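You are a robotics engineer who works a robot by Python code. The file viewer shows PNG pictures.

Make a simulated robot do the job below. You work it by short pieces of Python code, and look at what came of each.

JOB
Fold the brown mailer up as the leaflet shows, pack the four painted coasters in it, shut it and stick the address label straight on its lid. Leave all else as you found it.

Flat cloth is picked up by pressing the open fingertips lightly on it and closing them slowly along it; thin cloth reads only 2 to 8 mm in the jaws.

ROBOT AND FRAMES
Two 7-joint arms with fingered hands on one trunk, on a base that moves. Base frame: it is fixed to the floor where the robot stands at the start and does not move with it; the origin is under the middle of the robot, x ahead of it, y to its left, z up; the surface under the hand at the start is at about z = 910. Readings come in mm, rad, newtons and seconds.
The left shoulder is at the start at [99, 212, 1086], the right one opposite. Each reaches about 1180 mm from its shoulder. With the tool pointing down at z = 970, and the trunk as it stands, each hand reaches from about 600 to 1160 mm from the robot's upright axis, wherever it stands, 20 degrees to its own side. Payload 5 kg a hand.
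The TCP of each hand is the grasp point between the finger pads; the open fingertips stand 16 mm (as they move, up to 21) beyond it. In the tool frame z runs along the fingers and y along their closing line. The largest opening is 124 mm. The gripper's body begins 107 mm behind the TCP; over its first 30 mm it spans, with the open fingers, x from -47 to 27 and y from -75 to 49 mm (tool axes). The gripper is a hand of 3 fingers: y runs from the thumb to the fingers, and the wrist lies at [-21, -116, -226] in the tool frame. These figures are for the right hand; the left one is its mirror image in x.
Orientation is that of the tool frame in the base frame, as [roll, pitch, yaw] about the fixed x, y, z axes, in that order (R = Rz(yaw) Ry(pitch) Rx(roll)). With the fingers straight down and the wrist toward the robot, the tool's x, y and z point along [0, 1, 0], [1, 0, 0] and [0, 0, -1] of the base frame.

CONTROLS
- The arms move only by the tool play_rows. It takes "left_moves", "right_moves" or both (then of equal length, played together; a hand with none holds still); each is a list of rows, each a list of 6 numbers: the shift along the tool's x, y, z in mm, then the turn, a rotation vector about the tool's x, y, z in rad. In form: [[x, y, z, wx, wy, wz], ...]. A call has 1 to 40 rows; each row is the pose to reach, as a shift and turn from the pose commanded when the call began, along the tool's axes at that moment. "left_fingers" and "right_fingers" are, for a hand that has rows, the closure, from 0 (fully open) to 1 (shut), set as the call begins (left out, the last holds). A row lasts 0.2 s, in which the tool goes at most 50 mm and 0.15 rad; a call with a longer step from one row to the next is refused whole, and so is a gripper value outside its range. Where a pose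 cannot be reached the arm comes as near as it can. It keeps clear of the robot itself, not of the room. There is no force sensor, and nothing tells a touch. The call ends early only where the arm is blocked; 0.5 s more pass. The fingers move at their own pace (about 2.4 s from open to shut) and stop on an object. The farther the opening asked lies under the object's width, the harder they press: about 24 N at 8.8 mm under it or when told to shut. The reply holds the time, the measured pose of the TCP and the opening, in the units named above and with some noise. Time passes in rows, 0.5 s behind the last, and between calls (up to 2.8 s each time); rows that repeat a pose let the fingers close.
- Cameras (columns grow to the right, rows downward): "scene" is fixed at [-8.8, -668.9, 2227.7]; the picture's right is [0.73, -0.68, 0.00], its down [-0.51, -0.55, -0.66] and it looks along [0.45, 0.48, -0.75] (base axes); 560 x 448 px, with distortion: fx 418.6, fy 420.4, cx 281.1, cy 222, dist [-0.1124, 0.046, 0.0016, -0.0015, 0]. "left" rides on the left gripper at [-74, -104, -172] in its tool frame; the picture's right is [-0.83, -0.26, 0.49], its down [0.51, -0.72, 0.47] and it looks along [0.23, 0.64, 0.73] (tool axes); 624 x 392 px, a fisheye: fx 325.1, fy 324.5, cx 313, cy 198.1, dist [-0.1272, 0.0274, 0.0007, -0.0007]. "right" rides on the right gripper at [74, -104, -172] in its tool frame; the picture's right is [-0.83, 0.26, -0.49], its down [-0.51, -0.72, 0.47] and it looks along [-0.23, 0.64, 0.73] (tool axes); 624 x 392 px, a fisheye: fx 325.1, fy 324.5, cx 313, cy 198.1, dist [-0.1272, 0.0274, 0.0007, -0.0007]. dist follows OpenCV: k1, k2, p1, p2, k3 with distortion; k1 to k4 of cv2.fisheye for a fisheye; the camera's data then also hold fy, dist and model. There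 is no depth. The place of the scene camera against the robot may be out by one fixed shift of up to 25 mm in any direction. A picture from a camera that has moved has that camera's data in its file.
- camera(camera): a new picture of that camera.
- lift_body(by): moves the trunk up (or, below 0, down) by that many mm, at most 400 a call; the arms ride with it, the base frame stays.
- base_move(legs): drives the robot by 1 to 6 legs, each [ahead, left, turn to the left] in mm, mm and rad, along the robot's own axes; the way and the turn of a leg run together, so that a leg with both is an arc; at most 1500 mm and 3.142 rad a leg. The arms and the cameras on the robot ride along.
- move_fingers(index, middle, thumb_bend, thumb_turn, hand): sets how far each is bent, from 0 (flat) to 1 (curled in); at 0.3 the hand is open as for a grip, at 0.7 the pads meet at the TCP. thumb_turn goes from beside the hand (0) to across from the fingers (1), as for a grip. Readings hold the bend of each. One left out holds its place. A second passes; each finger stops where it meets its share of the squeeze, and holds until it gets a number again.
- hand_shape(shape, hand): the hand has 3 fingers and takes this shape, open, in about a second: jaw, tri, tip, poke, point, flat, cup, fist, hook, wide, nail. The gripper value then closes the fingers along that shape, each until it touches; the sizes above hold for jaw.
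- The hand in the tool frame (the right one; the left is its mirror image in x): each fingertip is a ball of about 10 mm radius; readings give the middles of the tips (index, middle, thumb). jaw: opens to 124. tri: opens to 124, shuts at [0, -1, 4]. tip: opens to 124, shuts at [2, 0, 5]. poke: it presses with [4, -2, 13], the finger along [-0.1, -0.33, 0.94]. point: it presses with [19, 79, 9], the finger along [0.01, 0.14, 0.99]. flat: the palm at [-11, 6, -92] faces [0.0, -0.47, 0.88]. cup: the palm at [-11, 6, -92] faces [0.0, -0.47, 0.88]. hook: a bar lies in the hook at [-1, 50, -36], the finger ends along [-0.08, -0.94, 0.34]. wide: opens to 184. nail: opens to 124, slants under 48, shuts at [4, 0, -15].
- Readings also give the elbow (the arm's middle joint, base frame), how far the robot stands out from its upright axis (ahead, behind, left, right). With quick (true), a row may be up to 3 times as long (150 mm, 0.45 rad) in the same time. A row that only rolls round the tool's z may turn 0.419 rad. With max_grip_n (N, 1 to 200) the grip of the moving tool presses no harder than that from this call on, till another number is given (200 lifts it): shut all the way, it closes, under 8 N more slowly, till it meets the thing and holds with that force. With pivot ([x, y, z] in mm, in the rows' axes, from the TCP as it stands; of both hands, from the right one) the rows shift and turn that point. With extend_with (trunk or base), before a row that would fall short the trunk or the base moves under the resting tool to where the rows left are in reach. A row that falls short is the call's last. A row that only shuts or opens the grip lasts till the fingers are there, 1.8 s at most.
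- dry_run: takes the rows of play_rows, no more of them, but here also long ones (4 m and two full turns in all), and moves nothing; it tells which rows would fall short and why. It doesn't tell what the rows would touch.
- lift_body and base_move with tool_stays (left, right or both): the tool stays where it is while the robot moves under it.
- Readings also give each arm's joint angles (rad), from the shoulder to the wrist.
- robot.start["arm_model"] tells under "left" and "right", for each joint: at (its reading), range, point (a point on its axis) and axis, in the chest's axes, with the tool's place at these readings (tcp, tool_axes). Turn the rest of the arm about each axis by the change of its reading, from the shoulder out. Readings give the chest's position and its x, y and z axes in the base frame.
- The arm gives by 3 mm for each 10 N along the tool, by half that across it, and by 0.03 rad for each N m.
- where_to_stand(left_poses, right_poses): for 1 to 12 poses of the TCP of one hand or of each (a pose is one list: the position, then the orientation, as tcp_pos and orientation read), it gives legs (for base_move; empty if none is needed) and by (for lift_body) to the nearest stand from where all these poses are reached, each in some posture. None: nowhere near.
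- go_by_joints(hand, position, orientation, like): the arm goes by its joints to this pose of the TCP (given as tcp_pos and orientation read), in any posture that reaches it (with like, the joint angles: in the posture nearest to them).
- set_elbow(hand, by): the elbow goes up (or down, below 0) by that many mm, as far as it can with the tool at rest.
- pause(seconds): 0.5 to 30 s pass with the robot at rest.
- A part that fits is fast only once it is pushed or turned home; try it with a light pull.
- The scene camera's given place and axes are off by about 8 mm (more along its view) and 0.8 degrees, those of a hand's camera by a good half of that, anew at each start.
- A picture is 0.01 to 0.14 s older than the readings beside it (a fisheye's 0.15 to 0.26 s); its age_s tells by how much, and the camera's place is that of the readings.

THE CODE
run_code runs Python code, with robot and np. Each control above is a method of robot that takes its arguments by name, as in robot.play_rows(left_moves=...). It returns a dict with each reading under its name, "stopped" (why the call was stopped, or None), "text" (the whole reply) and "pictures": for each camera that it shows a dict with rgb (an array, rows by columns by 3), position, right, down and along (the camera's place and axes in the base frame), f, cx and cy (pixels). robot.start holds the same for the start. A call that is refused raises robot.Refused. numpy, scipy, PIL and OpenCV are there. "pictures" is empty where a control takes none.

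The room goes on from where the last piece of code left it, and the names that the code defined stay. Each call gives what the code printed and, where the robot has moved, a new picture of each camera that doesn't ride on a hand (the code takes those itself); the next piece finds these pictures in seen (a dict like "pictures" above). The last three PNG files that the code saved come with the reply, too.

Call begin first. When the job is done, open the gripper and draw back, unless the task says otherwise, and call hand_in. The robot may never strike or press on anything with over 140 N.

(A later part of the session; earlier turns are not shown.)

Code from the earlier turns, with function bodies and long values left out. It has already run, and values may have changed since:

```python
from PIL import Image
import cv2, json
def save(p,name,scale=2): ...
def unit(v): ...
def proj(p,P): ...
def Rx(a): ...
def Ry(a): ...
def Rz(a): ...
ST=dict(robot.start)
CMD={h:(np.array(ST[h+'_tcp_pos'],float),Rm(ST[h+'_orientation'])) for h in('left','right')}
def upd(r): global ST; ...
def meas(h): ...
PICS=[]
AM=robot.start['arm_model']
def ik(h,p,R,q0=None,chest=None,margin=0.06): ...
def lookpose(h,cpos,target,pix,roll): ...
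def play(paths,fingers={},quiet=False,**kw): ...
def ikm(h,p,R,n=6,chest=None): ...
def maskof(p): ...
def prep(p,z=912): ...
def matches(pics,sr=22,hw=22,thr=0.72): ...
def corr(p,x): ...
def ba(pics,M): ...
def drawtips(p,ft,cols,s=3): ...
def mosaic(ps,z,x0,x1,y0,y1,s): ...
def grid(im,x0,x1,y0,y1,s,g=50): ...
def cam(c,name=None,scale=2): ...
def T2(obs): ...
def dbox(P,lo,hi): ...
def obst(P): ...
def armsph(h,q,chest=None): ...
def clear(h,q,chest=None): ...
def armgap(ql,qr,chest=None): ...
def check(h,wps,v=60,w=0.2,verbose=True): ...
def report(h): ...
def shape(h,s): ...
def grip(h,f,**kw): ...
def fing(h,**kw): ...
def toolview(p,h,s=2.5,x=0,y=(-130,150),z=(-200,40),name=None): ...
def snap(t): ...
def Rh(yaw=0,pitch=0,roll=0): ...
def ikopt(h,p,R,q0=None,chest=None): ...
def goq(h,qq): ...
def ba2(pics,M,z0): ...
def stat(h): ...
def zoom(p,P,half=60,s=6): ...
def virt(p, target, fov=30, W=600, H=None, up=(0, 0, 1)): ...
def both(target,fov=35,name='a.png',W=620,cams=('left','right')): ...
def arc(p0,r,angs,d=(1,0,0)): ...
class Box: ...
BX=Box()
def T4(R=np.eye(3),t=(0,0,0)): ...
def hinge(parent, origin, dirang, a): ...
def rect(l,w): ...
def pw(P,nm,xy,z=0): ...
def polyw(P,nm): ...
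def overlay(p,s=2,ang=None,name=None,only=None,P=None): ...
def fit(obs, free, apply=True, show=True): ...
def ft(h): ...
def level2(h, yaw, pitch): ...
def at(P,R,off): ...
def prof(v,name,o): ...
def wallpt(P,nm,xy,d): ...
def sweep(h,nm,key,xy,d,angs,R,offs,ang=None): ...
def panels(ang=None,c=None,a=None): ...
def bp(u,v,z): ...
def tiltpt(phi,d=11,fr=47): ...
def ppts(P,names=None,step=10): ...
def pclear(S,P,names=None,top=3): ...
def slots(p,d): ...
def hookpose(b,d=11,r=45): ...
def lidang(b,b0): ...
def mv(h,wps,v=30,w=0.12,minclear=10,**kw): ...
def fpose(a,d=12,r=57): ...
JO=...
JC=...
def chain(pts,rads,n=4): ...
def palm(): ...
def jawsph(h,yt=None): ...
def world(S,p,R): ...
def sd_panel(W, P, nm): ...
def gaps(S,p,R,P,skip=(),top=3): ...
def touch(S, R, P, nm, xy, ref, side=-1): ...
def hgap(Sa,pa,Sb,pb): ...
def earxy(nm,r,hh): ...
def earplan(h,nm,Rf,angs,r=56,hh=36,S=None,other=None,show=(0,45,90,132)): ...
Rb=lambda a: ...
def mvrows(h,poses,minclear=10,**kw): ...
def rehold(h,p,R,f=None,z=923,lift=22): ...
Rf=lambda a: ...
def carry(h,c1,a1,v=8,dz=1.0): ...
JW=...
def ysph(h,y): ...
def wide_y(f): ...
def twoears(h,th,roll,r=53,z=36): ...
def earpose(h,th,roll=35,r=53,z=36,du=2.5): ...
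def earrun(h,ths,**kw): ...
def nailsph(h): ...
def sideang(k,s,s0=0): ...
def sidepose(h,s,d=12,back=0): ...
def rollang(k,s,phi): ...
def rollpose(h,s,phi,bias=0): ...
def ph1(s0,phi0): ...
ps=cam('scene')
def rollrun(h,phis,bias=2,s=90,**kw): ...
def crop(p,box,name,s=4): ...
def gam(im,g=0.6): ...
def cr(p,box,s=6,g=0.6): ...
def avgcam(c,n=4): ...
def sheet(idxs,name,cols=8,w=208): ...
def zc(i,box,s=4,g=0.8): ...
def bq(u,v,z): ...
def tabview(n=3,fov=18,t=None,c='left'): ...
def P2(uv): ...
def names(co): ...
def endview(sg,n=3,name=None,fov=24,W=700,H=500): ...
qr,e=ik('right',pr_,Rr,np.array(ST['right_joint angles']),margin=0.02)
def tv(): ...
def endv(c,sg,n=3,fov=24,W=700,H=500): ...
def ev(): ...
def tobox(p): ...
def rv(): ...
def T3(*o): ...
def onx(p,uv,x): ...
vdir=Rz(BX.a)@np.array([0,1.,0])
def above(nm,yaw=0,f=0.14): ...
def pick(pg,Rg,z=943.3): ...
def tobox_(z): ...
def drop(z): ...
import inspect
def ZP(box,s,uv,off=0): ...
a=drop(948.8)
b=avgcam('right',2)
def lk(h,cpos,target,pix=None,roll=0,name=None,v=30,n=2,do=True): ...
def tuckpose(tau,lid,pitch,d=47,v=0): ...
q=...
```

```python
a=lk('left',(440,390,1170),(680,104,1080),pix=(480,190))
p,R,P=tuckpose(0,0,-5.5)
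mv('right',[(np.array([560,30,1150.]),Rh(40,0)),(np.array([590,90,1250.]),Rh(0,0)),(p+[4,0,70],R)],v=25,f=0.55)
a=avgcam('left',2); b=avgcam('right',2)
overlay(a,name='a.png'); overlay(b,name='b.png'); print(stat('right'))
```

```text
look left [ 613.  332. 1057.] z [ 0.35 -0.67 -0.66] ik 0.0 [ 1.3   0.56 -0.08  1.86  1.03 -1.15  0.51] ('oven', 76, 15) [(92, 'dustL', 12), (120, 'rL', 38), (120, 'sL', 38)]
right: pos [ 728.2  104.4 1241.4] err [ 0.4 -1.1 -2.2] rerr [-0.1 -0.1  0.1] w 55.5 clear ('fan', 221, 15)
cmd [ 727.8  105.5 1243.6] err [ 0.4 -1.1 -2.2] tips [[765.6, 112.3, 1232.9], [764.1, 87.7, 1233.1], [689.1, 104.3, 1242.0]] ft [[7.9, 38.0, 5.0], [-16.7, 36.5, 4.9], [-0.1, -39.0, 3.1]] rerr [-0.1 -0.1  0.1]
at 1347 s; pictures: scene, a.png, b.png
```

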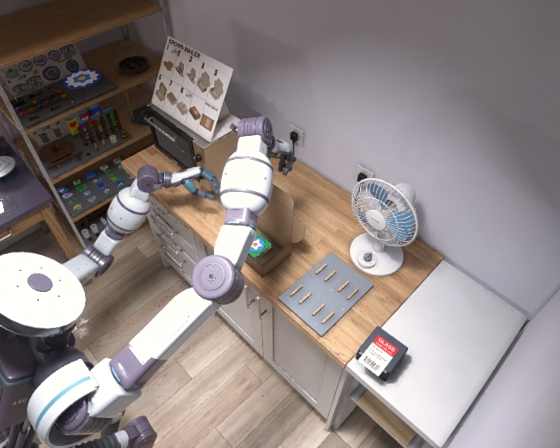

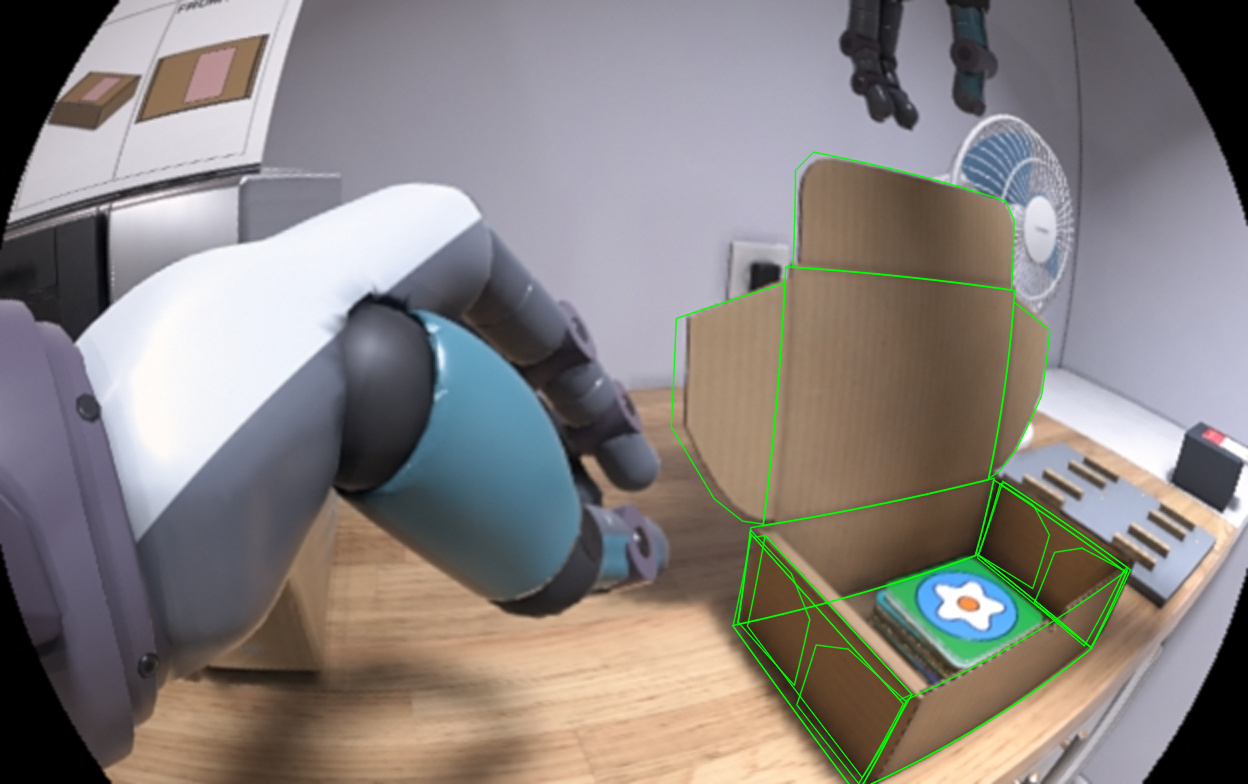

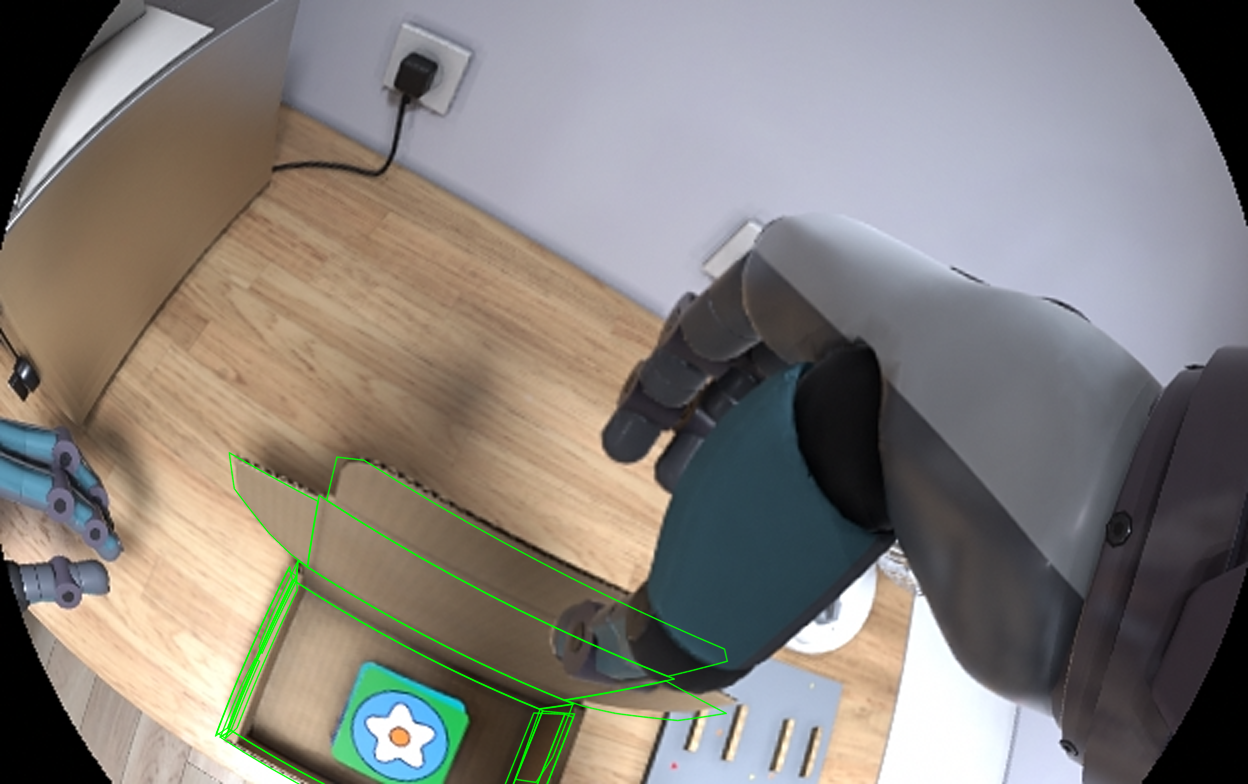

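```python
def tk(tau):
    lid=tau*0.11; th=BX.ang['back']-90+lid+tau; p,R,P=tuckpose(tau,lid,min(th,82)); return p+np.array([1.5,0,0]),R
p,R=tk(0)
mv('right',[(p+[0,0,1],R)],v=12,quiet=True)
grip('right',1.0,max_grip_n=10); print(stat('right'))
def mvr(h,poses,**kw):
    return play({h:poses},kw.pop('f',{}),**kw)
mvr('right',[tk(t) for t in np.arange(3,46,3)])
print(stat('right'),ST['right_gripper_width'])
a=avgcam('left',1); overlay(a,ang={'tuck':45,'lid':5},name='a.png')
b=avgcam('right',1); overlay(b,ang={'tuck':45,'lid':5},name='b.png')
```

```text
right grip 1.0 [0.71, 0.7, 0.69, 1.0] [[7.9, 7.5, 3.8], [-16.2, 7.8, 5.2], [0.5, -11.3, 4.3]] 0.0
cmd [ 725.3  105.5 1174.6] err [-0.4 -1.5  2. ] tips [[732.0, 111.9, 1172.1], [732.1, 87.8, 1170.6], [713.2, 104.5, 1173.4]] ft [[7.9, 7.5, 3.8], [-16.2, 7.8, 5.2], [0.5, -11.3, 4.3]] rerr [ 0.1 -0.2  0.1]
right: pos [ 669.4  103.8 1168.1] err [-2.  -1.9  8.1] rerr [ 0.1 -0.2  0.2] w 0.0 clear ('coasters', 262, 8)
cmd [ 671.4  105.7 1160. ] err [-2.  -1.9  8.1] tips [[679.4, 112.4, 1170.5], [679.7, 87.4, 1170.5], [664.7, 104.5, 1158.3]] ft [[8.6, 8.8, 5.3], [-16.4, 9.0, 5.4], [0.7, -10.2, 3.7]] rerr [ 0.1 -0.2  0.2] 0.0
at 1355 s; pictures: scene, a.png, b.png
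```

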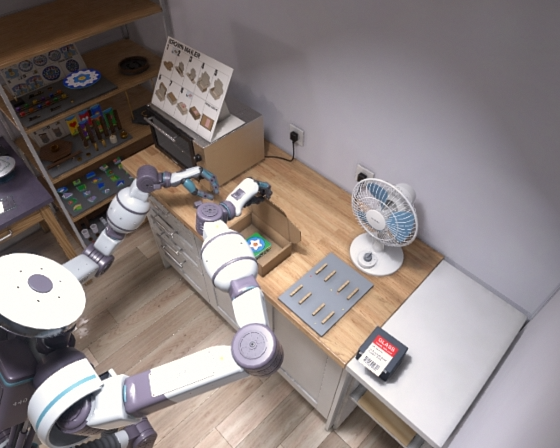

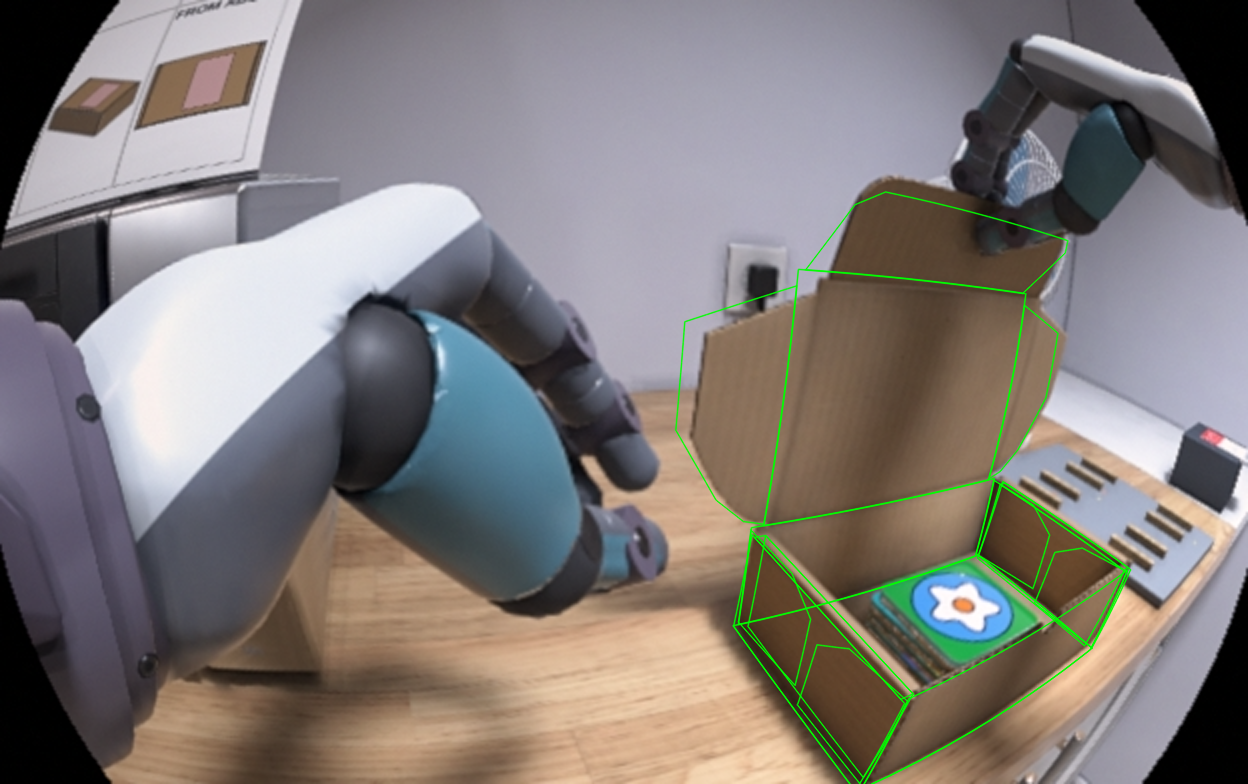

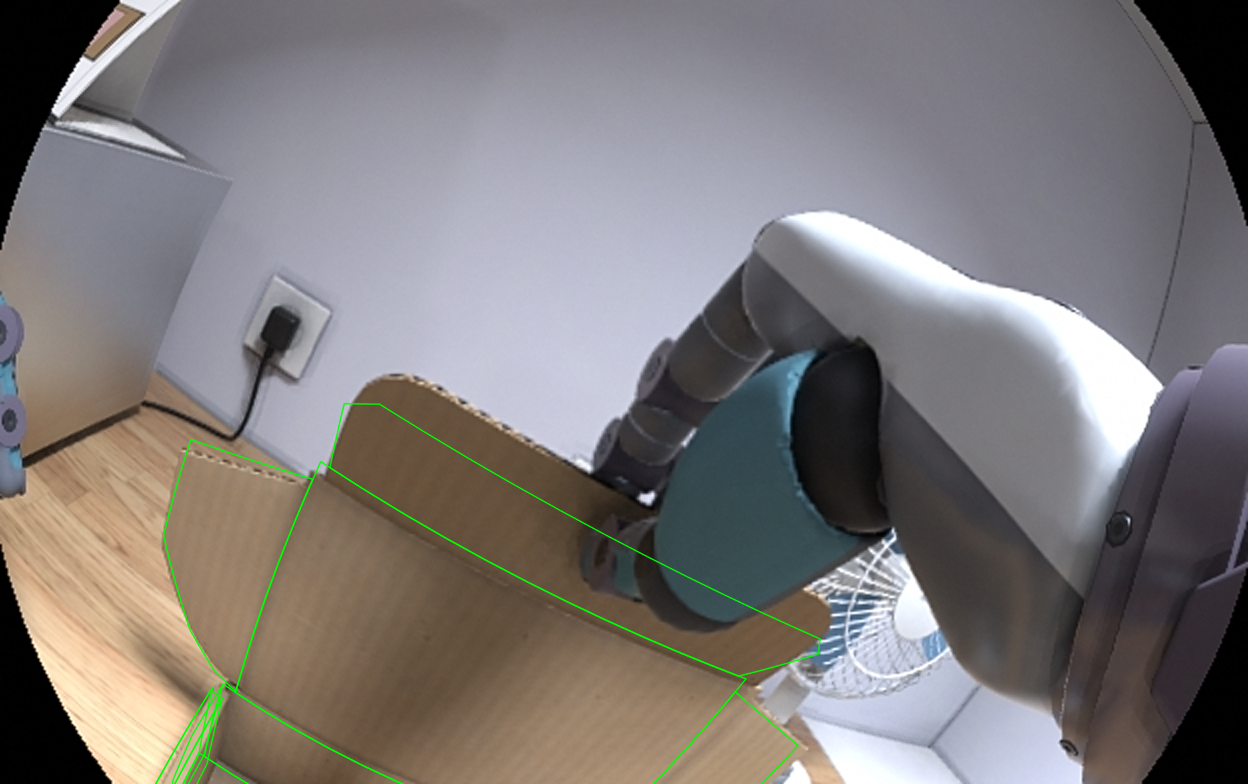

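```python
mvr('right',[tk(t) for t in np.arange(47,76,2.5)])
print(stat('right'),ST['right_gripper_width'])
a=avgcam('left',1); overlay(a,ang={'tuck':75,'lid':8},name='a.png')
b=avgcam('right',1); overlay(b,ang={'tuck':75,'lid':8},name='b.png')
```

```text
right: pos [ 647.4  104.1 1136.9] err [-1.3 -1.6  2.5] rerr [-0.2 -0.4  0.4] w 0.0 clear ('counter', 140, 11)
cmd [ 648.7  105.7 1134.4] err [-1.3 -1.6  2.5] tips [[654.2, 111.9, 1143.9], [654.7, 87.8, 1144.5], [648.7, 103.9, 1127.4]] ft [[7.8, 8.4, 5.1], [-16.4, 9.0, 5.4], [-0.2, -9.0, 3.4]] rerr [-0.2 -0.4  0.4] 0.0
at 1357 s; pictures: scene, a.png, b.png
```

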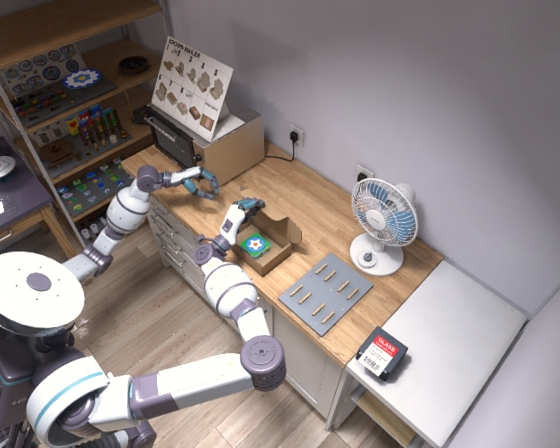

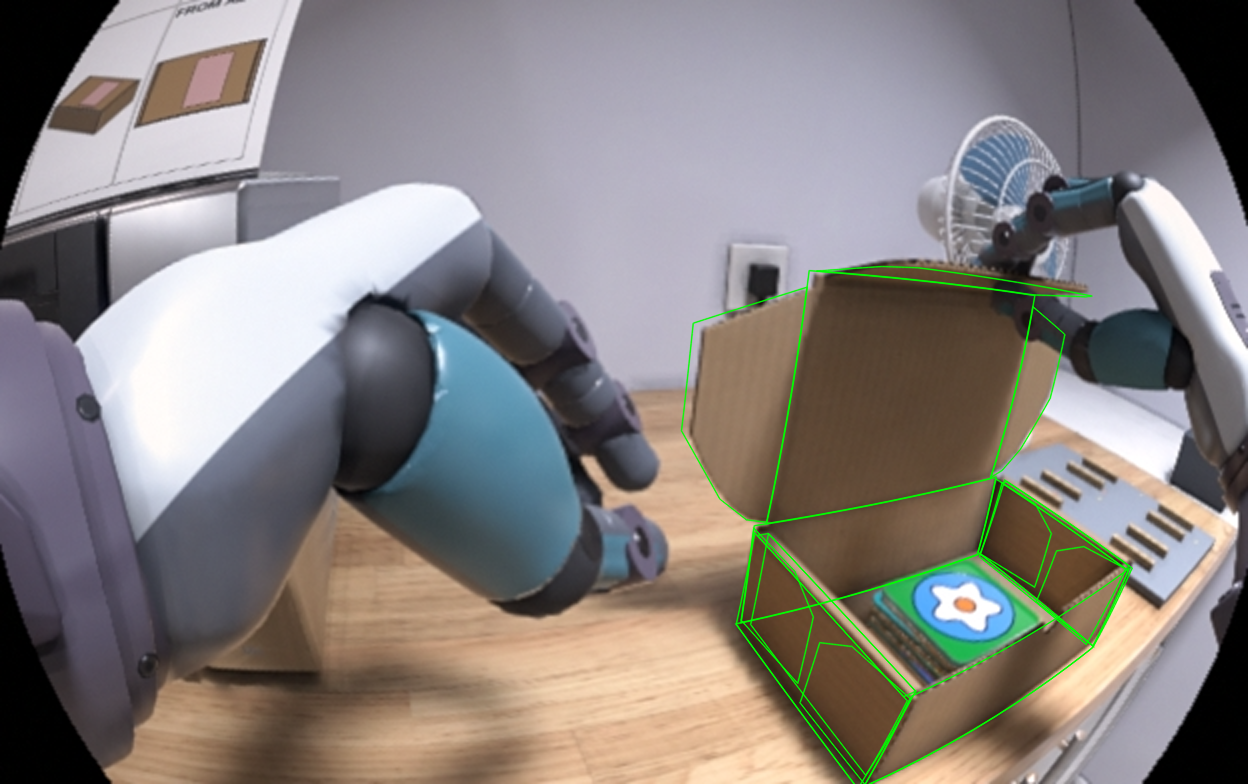

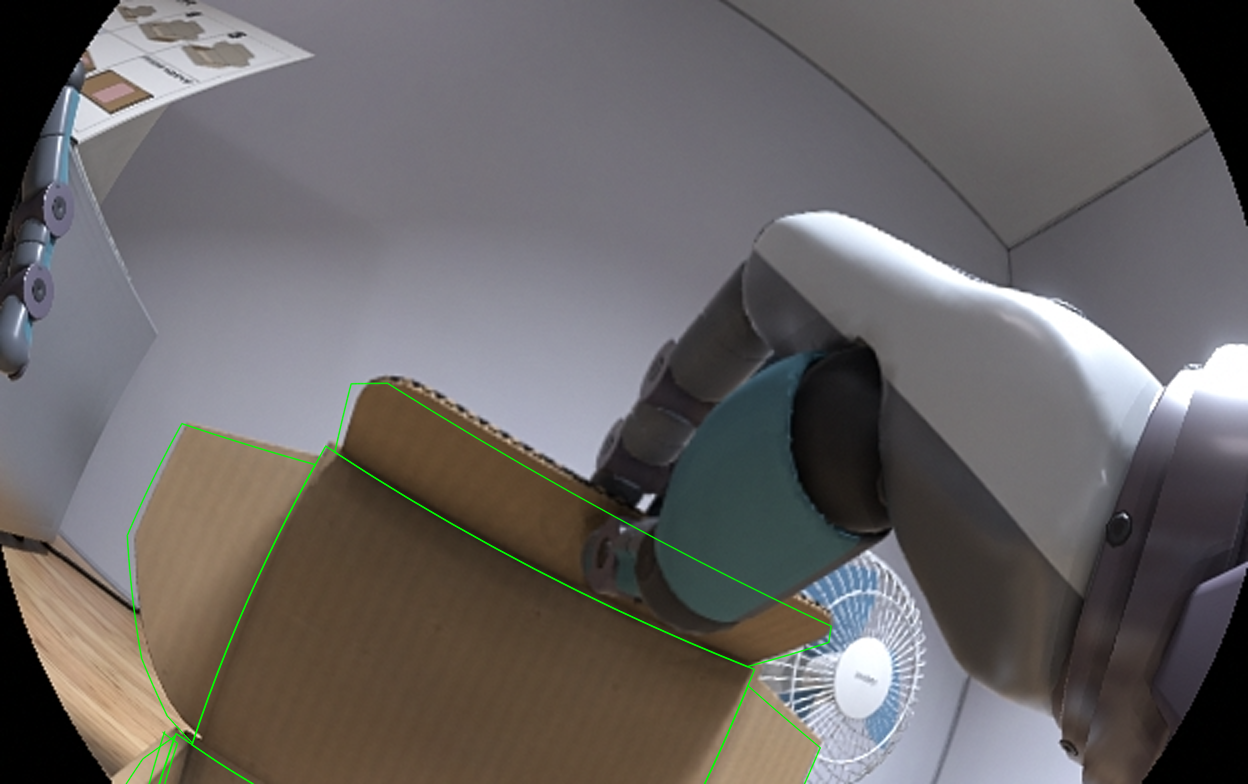

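```python
mvr('right',[tk(t) for t in np.arange(77.5,103,2.5)])
print(stat('right'),ST['right_gripper_width'])
a=avgcam('left',1); overlay(a,ang={'tuck':100,'lid':11},name='a.png')
b=avgcam('right',1); overlay(b,ang={'tuck':100,'lid':11},name='b.png')
```

```text
right: pos [ 639.2  103.8 1112.1] err [-2.7 -1.9  3.8] rerr [-0.1 -0.6 -0.2] w 0.0 clear ('counter', 101, 11)
cmd [ 641.9  105.7 1108.3] err [-2.7 -1.9  3.8] tips [[645.4, 111.6, 1119.8], [645.6, 87.4, 1120.4], [640.7, 104.5, 1100.2]] ft [[7.8, 8.4, 5.1], [-16.4, 9.0, 5.4], [0.7, -11.6, 3.0]] rerr [-0.1 -0.6 -0.2] 0.0
at 1360 s; pictures: scene, a.png, b.png
```

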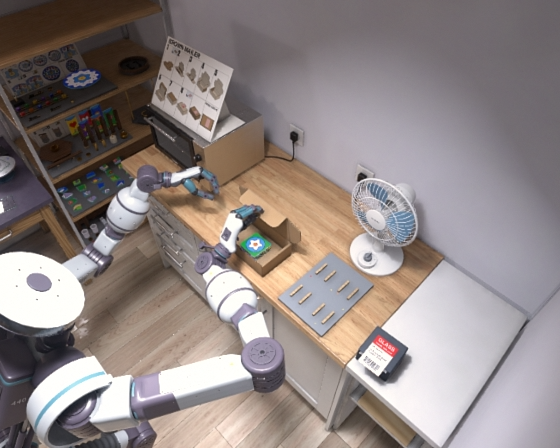

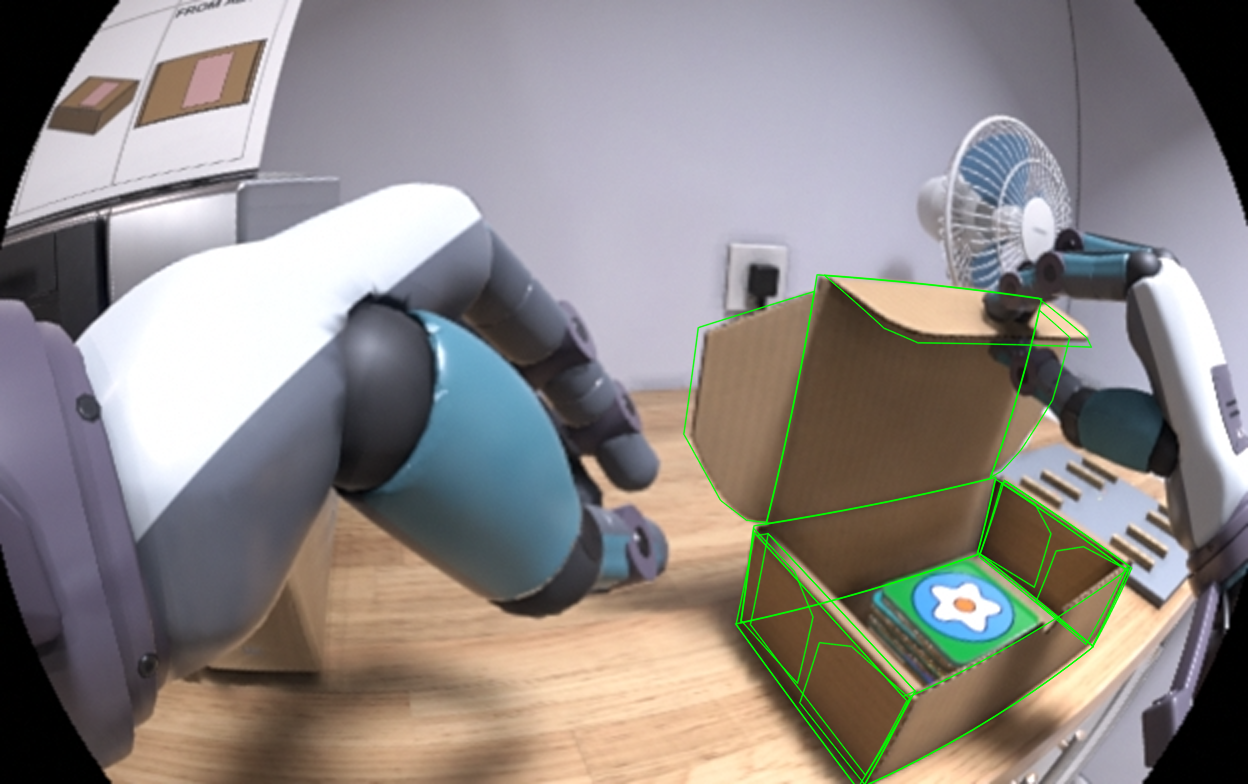

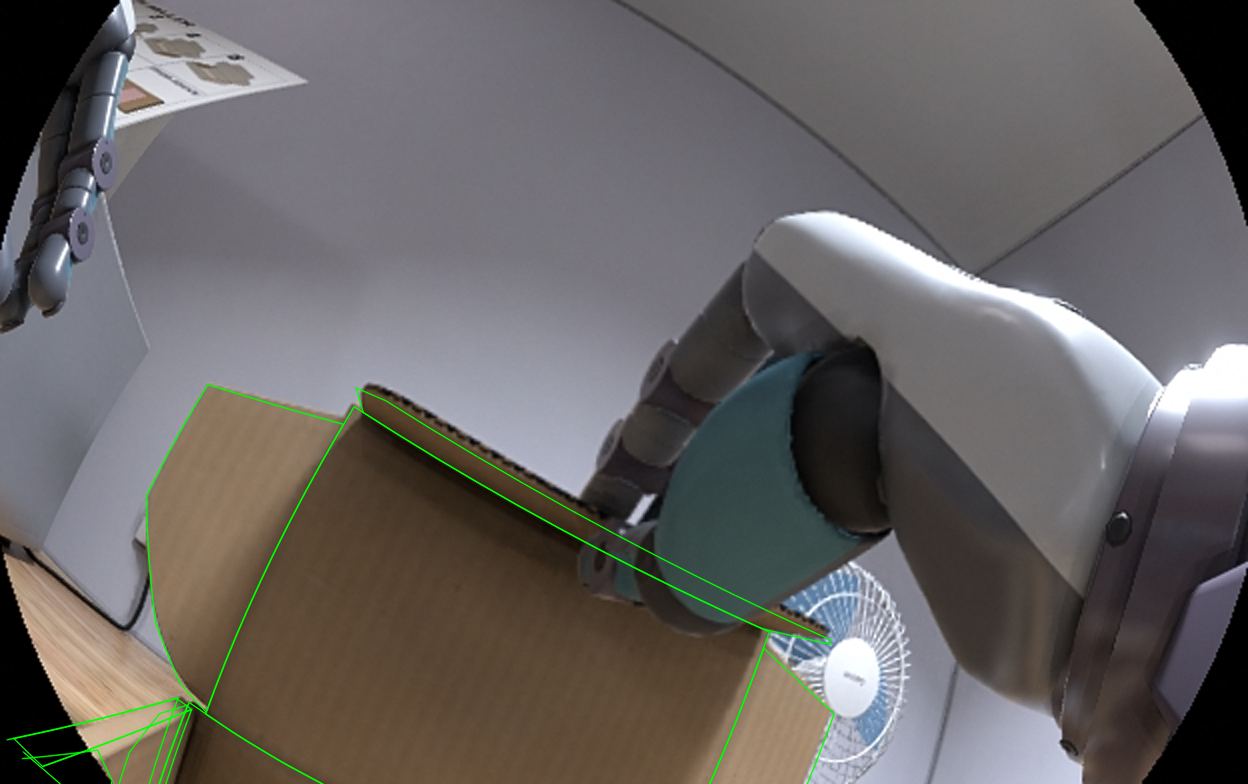

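```python
def tk2(tau,lid):
    th=BX.ang['back']-90+lid+tau; p,R,P=tuckpose(tau,lid,min(th,82)); return p+np.array([1.5,0,0]),R
mvr('right',[tk2(102.5+(68-102.5)*t,11*(1-t)+1*t) for t in np.linspace(0,1,11)[1:]])
grip('right',0.5,max_grip_n=10)
p,R=CMD['right']
mv('right',[(p-R[:,2]*70,R)],v=12,quiet=True)
mv('right',[(np.array([520,-60,1180.]),Rh(25,50))],v=20,quiet=True)
a=avgcam('left',2); overlay(a,ang={'tuck':62,'lid':0},name='a.png')
b=avgcam('right',2); overlay(b,ang={'tuck':62,'lid':0},name='b.png')
```

```text
right: pos [ 670.8  104.8 1143.8] err [-0.3 -0.9 -1.8] rerr [-0.2 -0.   0.1] w 0.0 clear ('coasters', 193, 9)
right grip 0.5 [0.51, 0.5, 0.51, 1.0] [[7.5, 40.7, 4.7], [-15.7, 40.4, 4.5], [0.1, -41.6, 3.8]] 59.9
at 1369 s; pictures: scene, a.png, b.png
```

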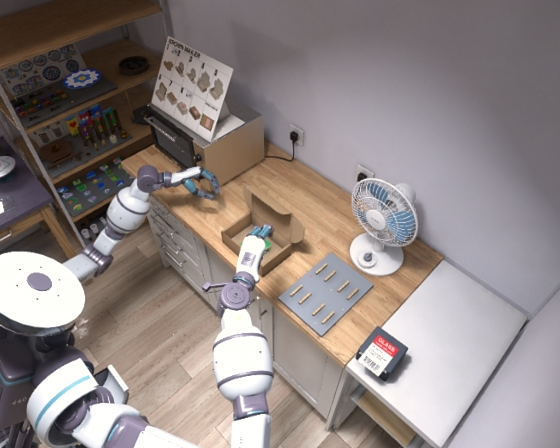

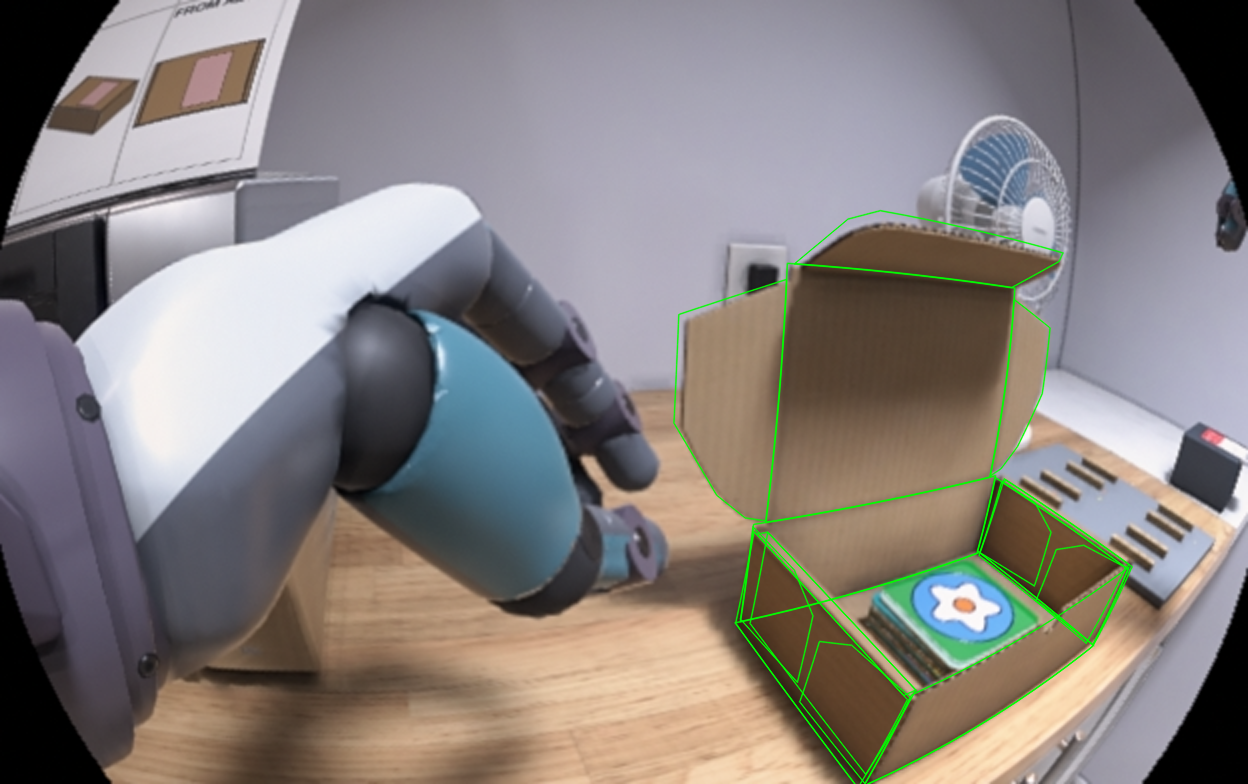

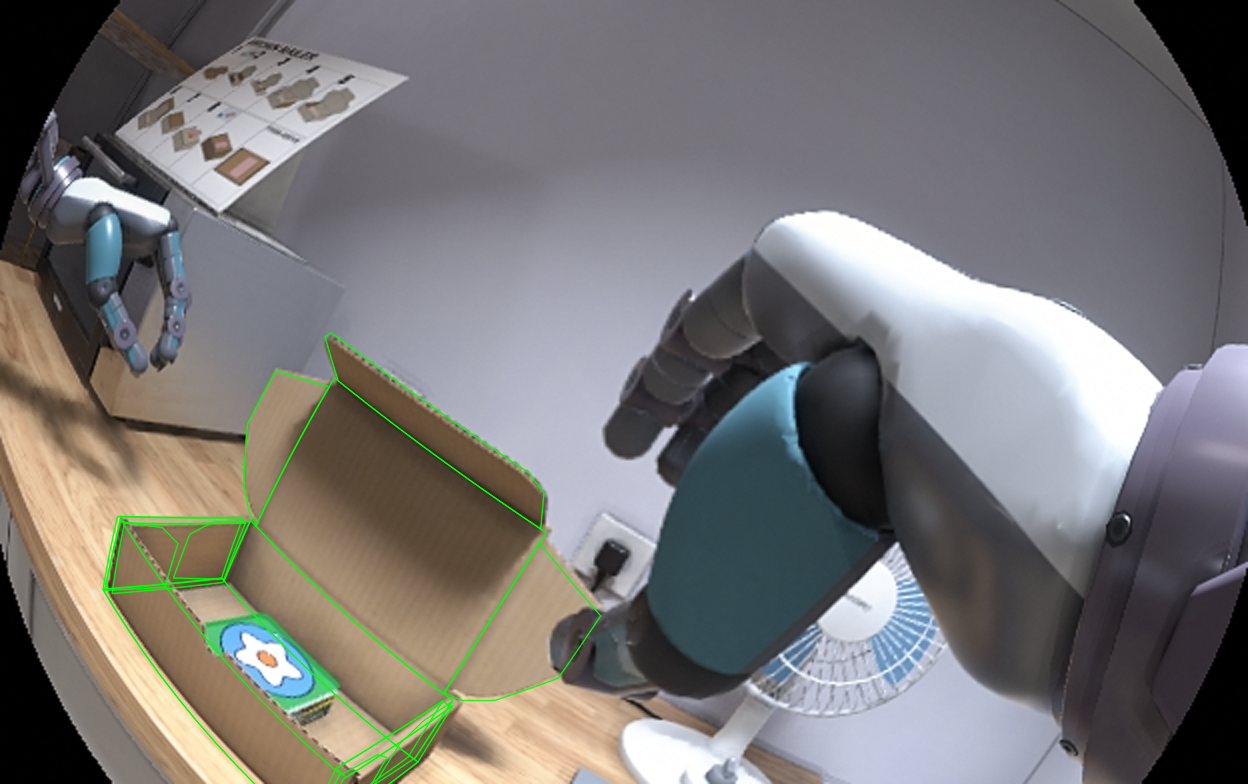

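```python
BX.ang['tuck']=66
print(JO,JC,JW); print(np.array(palm()).round().tolist())
mv('left',[(np.array([490,280,1150.]),Rh(-25,50))],v=20,quiet=True)
mv('right',[(np.array([490,-70,1150.]),Rh(25,50))],v=20,quiet=True)
shape('right','flat'); shape('left','flat')
upd(robot.pause(seconds=1.0)); print(ST['right_fingertips'],ST['left_fingertips'],ST['right_bend'])
a=avgcam('left',1); save(a,'a.png'); b=avgcam('right',1); save(b,'b.png')
```

```text
{'i': [(9, 45, -98), (9, 60, -42), (9, 70, -11), (9, 71, 4)], 'm': [(-15, 50, -100), (-15, 75, -52), (-15, 75, -15), (-16, 72, 5)], 't': [(0, -35, -125), (0, -53, -63), (0, -68, -20), (0, -72, 2)]} {'i': [(9, 45, -98), (9, 29, -39), (9, 16, -7), (9, 6, 5)], 'm': [(-15, 50, -100), (-15, 40, -36), (-15, 17, -8), (-15, 4, 4)], 't': [(0, -35, -125), (0, -33, -57), (0, -17, -17), (0, -8, 2)]} {'i': [(9, 45, -98), (9, 77, -53), (9, 93, -30), (9, 101, -19)], 'm': [(-15, 50, -100), (-15, 80, -55), (-15, 95, -30), (-16, 102, -18)], 't': [(0, -35, -125), (0, -70, -75), (0, -93, -37), (0, -103, -19)]}
[[8.0, 35.0, -100.0, 17.0], [7.0, 16.0, -109.0, 20.0], [6.0, -2.0, -118.0, 22.0], [5.0, -21.0, -126.0, 24.0], [4.0, -40.0, -135.0, 27.0], [1.0, -49.0, -141.0, 28.0], [-2.0, -58.0, -148.0, 28.0], [-5.0, -66.0, -154.0, 29.0], [-8.0, -75.0, -160.0, 30.0], [-16.0, 40.0, -100.0, 17.0], [-16.0, 20.0, -109.0, 19.0], [-16.0, 0.0, -118.0, 20.0], [-16.0, -20.0, -126.0, 22.0], [-16.0, -40.0, -135.0, 24.0]]
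right flat [0.03, 0.05, 0.33, 0.19] [[16.8, 114.9, -26.4], [-15.0, 123.4, -16.2], [56.3, 66.7, -57.8]] 119.0 
left flat [0.02, 0.03, 0.34, 0.21] [[-16.1, 116.7, -27.3], [16.3, 126.7, -20.4], [-55.0, 66.0, -56.0]] 119.0 
[[16.5, 119.0, -31.4], [-15.6, 130.7, -23.9], [50.6, 68.9, -58.4]] [[-16.2, 119.0, -31.8], [14.8, 130.6, -23.9], [-49.1, 70.2, -57.9]] [0.0, 0.0, 0.32, 0.0]
at 1375 s; pictures: scene, a.png, b.png
```

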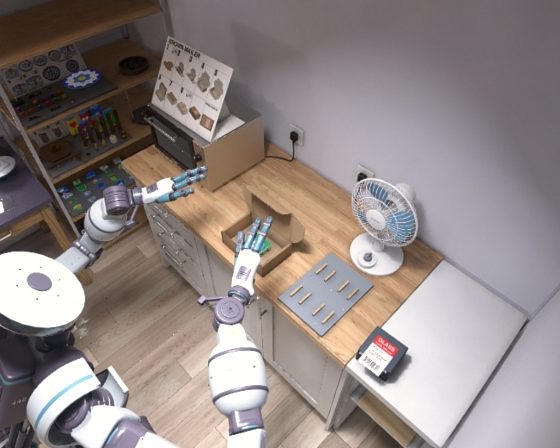

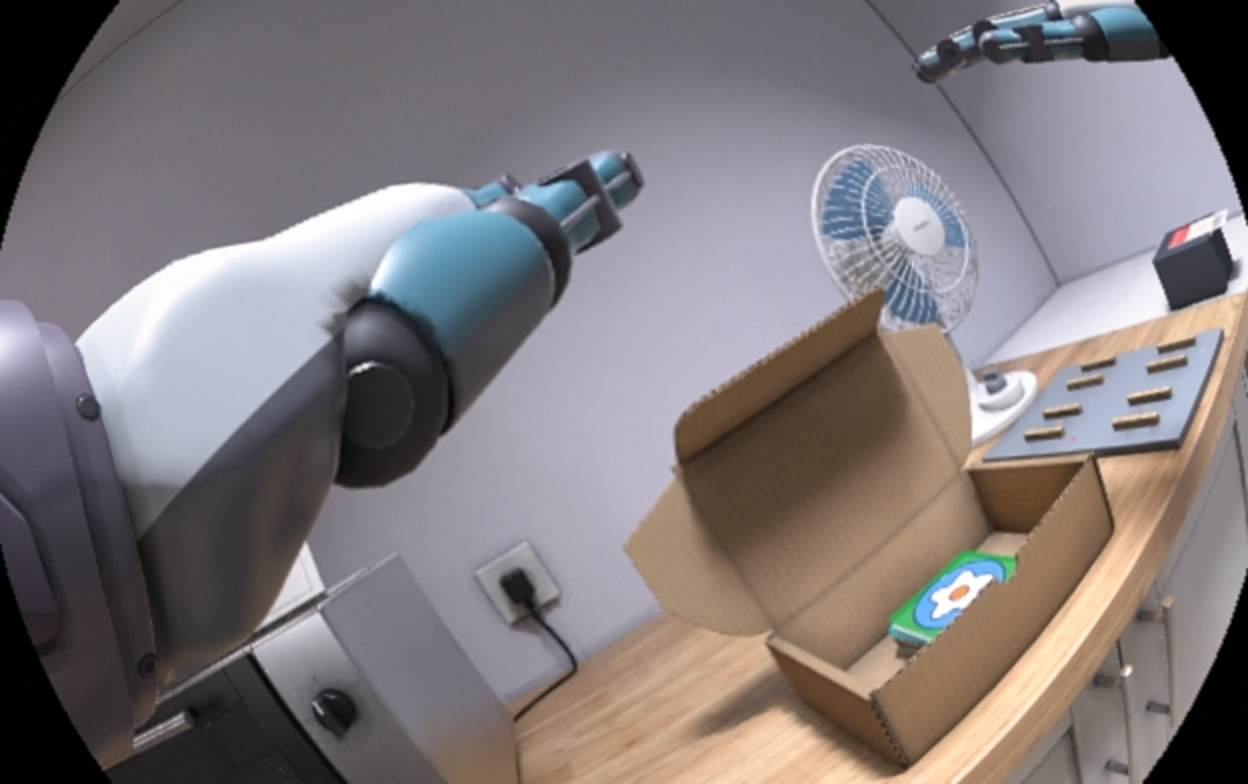

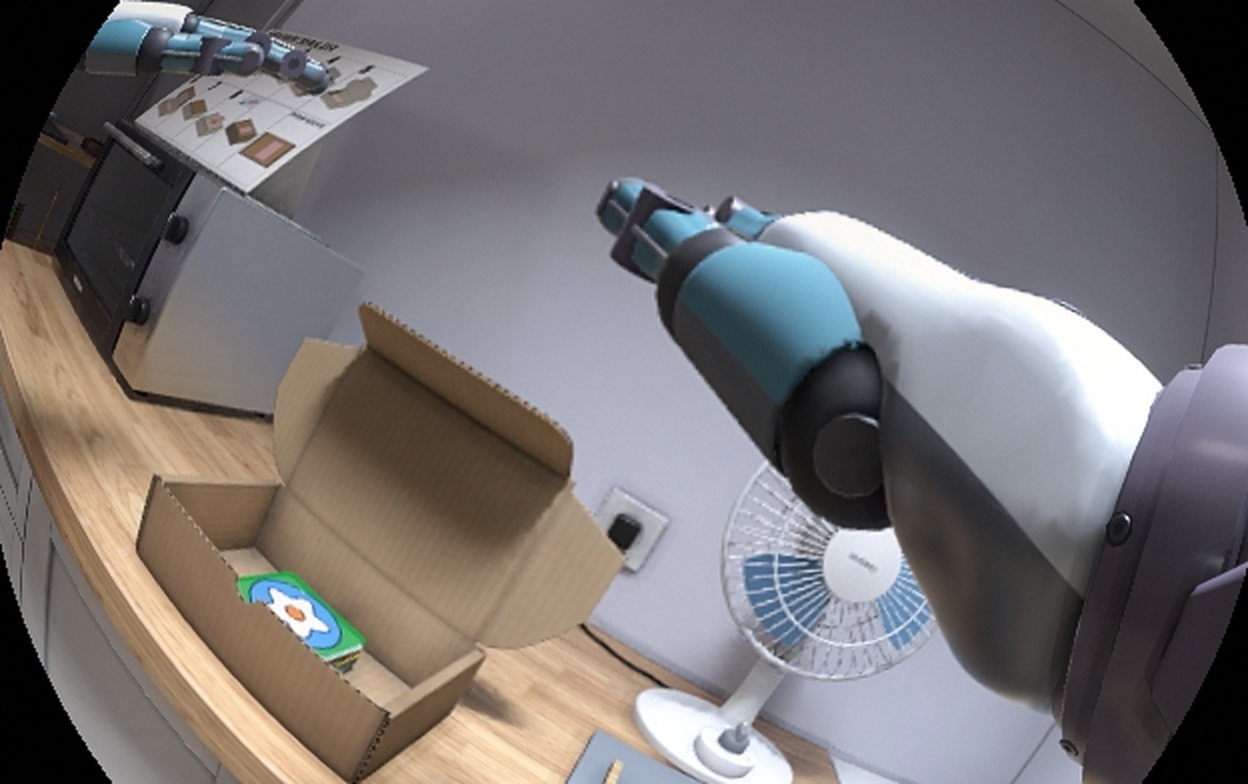

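```python
JF={'i':[(9,45,-98),(12,88,-71),(15,109,-48),(16.5,119,-31.4)],'m':[(-15,50,-100),(-15,95,-70),(-15,120,-42),(-15.5,130.7,-23.9)],'t':[(10,-35,-125),(35,12,-92),(46,50,-70),(50,69.5,-58.2)]}
def flatsph(h):
    S=[]
    for nm in 'imt': S+=chain(np.array(JF[nm],float),[12,12,11,10.3] if nm!='t' else [20,15,12,10.5])
    S=np.array(S+palm()+[np.r_[74,-104,-172,24],np.r_[-18,-100,-205,48]])
    if h=='left': S[:,0]*=-1
    return S
FD=unit(np.array([0,.88,.47])); FN=unit(np.array([0,-.47,.88]))
def Rflat(h,phi=35,psi=10,roll=10,a=None):
    # fingers toward +u, pitched down by phi, turned inward by psi; thumb side rolled outward by roll
    s=1 if h=='right' else -1
    R=np.c_[[1,0,0],[0,s,0],np.cross([1,0,0],[0,s,0])]@np.c_[FD,FN,np.cross(FD,FN)].T
    return Rz(BX.a if a is None else a)@Ry(phi)@Rz(s*psi)@Rx(s*roll)@R
def drawsph(im,p,W,s=2,col=(255,255,0)):
    for c in W:
        d=np.linalg.norm(c[:3]-p['position'])
        if (c[:3]-p['position'])@p['along']<20: continue
        uv=(proj(p,c[:3])[0]+.5)*s-.5; e=unit(np.cross(c[:3]-p['position'],p['down'])); r=np.linalg.norm((proj(p,c[:3]+e*c[3])[0]+.5)*s-.5-uv)
        cv2.circle(im,(int(uv[0]),int(uv[1])),int(r),col,1,cv2.LINE_AA)
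    return im
for h in ('right','left'):
    R=Rflat(h); print(h,(R@FD).round(2),(R@FN).round(2),R[:,0].round(2))
Wl=world(flatsph('left'),*meas('left'))
v=virt(b,Wl[20,:3],fov=40,W=700); im=drawsph(v['rgb'].copy(),v,Wl[:39],s=1)
Image.fromarray(np.hstack([gam(v['rgb'],0.8),im])).save('a.png')
for h,s in (('right',-1),('left',1)):
    for phi,vv,z,u in((35,190,1078,100),(35,116,1078,50),(35,116,1005,-25),(75,112,1120,60)):
        R=Rflat(h,phi); S=flatsph(h); p=bq(u,s*vv,z)-R@S[25,:3]; q,e=ik(h,p,R); q2,e2=ikopt(h,p,R)
        print(h,phi,p.round(),round(e,1),q.round(2),clear(h,q),round(e2,1),q2.round(2),clear(h,q2))
```

```text
right [ 0.81  0.17 -0.56] [-0.04  0.97  0.24] [ 0.59 -0.17  0.79]
left [ 0.81 -0.18 -0.56] [-0.04 -0.97  0.24] [-0.59 -0.17 -0.79]
right 35 [ 644.  -27. 1169.] 0.0 [ 2.32  1.   -1.5   1.79  1.48 -0.61  2.32] ('coasters', 197, 15) 0.0 [ 1.66  0.72 -0.53  1.79  1.18 -1.14  2.16] ('coasters', 171, 8)
right 35 [ 595.   47. 1169.] 0.0 [ 2.19  0.95 -1.32  1.95  1.2  -0.75  2.6 ] ('coasters', 203, 15) 0.0 [ 1.59  0.57 -0.44  1.95  0.99 -1.3   2.28] ('coasters', 173, 8)
right 35 [ 520.   47. 1096.] 0.0 [ 2.09  1.06 -1.35  2.18  0.97 -0.72  2.81] ('coasters', 149, 15) 0.0 [ 1.34  0.56 -0.32  2.18  0.9  -1.34  2.3 ] ('coasters', 149, 15)
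right 75 [ 681.   51. 1240.] 0.0 [ 2.31  0.57 -1.11  1.24  1.76 -1.47  2.41] ('fan', 165, 13) 0.0 [ 2.31  0.57 -1.12  1.24  1.77 -1.47  2.41] ('fan', 165, 13)
left 35 [ 645.  234. 1169.] 0.0 [ 1.52  0.14  0.06  1.78  0.75 -1.66  1.8 ] ('oven', 119, 15) 0.0 [ 1.65  0.67 -0.5   1.78  1.15 -1.17  2.15] ('oven', 119, 15)
left 35 [ 595.  160. 1169.] 0.0 [ 1.48  0.03  0.    1.94  0.64 -1.73  1.89] ('counter', 147, 8) 0.0 [ 1.6   0.55 -0.45  1.94  0.98 -1.3   2.29] ('counter', 178, 8)
left 35 [ 520.  161. 1096.] 0.0 [ 1.26  0.05 -0.    2.17  0.66 -1.72  1.92] ('counter', 166, 15) 0.0 [ 1.35  0.54 -0.34  2.17  0.89 -1.35  2.3 ] ('counter', 166, 15)
left 75 [ 681.  156. 1240.] 0.0 [ 2.    0.2  -0.3   1.24  1.08 -1.95  2.34] ('leaflet', 156, 9) 0.0 [ 2.31  0.55 -1.12  1.24  1.77 -1.46  2.42] ('leaflet', 164, 9)
at 1375 s; pictures: a.png
```

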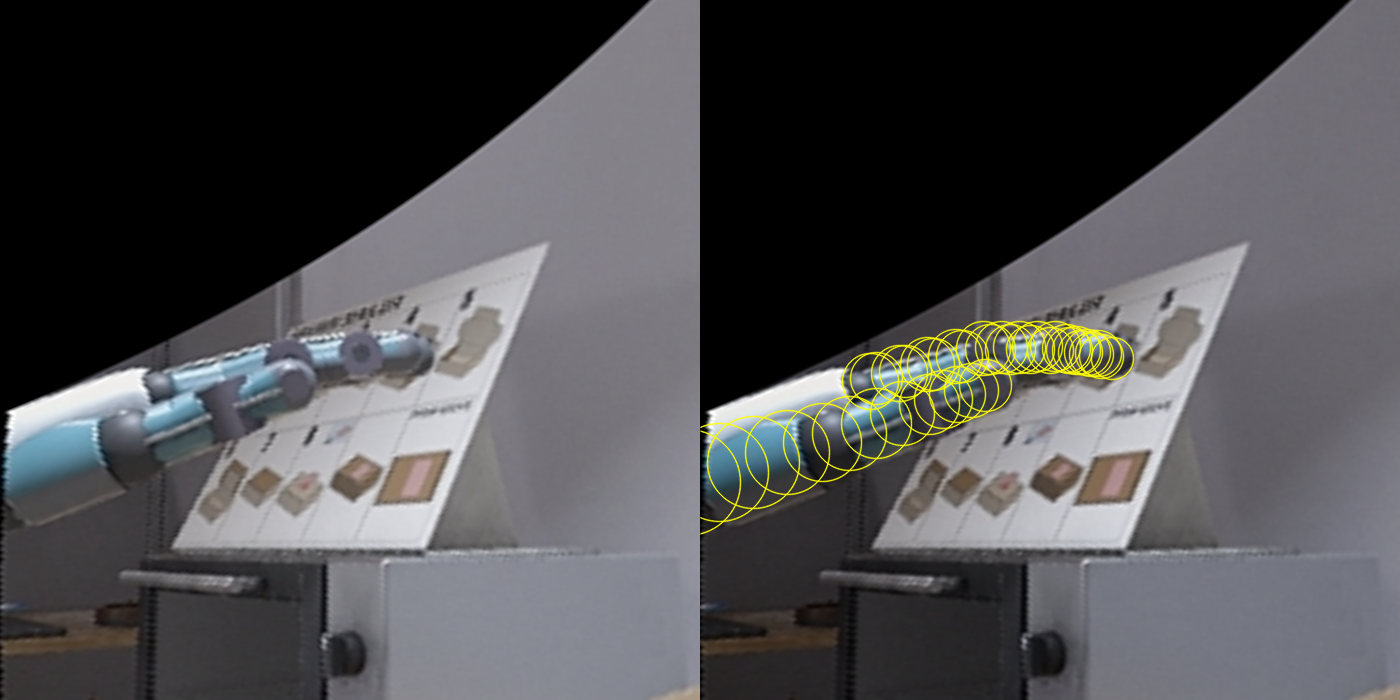

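```python
JF['m']=[(-15,50,-100),(-15,93,-67),(-15,118,-40),(-15.5,130.7,-23.9)]; JF['i']=[(9,45,-98),(12,86,-68),(15,107,-46),(16.5,119,-31.4)]
SG={'left':1,'right':-1}; DN={'left':'dustL','right':'dustR'}
def slide(S,R,P,nm,p0,n,idx=slice(0,39)):
    d=40
    for i in range(20):
        g=sd_panel(world(S[idx],p0+n*d,R),P,nm).min()
        if abs(g)<0.1: break
        d-=g
    return p0+n*d
def stoppose(h,dt=40,depth=13,phi=72):
    s=SG[h]; P=panels(); S=flatsph(h); R=Rflat(h,phi,0,10); c=pw(P,'tuck',(dt,s*99.5))+R@FD*depth
    return slide(S,R,P,'tuck',c-R@S[25,:3],s*vdir()),R
def foldpath(h,dels,s0=100,depth=14,phi=30,psi=10):
    s=SG[h]; nm=DN[h]; S=flatsph(h); R=Rflat(h,phi,psi,10); y=-s*s0
    P=panels({nm:0}); c=pw(P,nm,(60,y))+R@FD*depth; p0=slide(S,R,P,nm,c-R@S[25,:3],s*vdir()); E0=pw(P,nm,(60,y)); out=[]; loc=None
    for d in dels:
        P=panels({nm:d})
        if loc is None:
            p=p0+pw(P,nm,(60,y))-E0; T=P[nm][0]; l=(p+R@S[25,:3]-T[:3,3])@T[:3,:3]
            if l[0]<57 and abs(l[2])<12.3: loc=l.copy(); d0=d
        else: p=pw(P,nm,(loc[0]-np.radians(d-d0)*10,loc[1]),np.sign(loc[2])*11.8)-R@S[25,:3]
        out.append((p,R))
    return out
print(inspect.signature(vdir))
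for h in ('right','left'):
    p,R=stoppose(h); q,e=ikopt(h,p,R); print('stop',h,p.round(),gaps(flatsph(h),p,R,panels(),top=4),round(e,1),q.round(2),clear(h,q))
dels=np.arange(0,100,5); fp=foldpath('left',dels); ps=stoppose('right'); qr,_=ikopt('right',*ps)
for d,(p,R) in zip(dels,fp):
    P=panels({'dustL':d}); T=P['dustL'][0]; l=(p+R@flatsph('left')[25,:3]-T[:3,3])@T[:3,:3]; ql,e=ikopt('left',p,R)
    print(d,p.round(1),'tip in flap',l.round(),gaps(flatsph('left'),p,R,P,top=3),armgap(ql,qr))
```

```text
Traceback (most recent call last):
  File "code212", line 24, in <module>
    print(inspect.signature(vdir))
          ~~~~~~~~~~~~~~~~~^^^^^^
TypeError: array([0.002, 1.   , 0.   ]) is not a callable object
at 1375 s; pictures: none, as the robot has not moved
```

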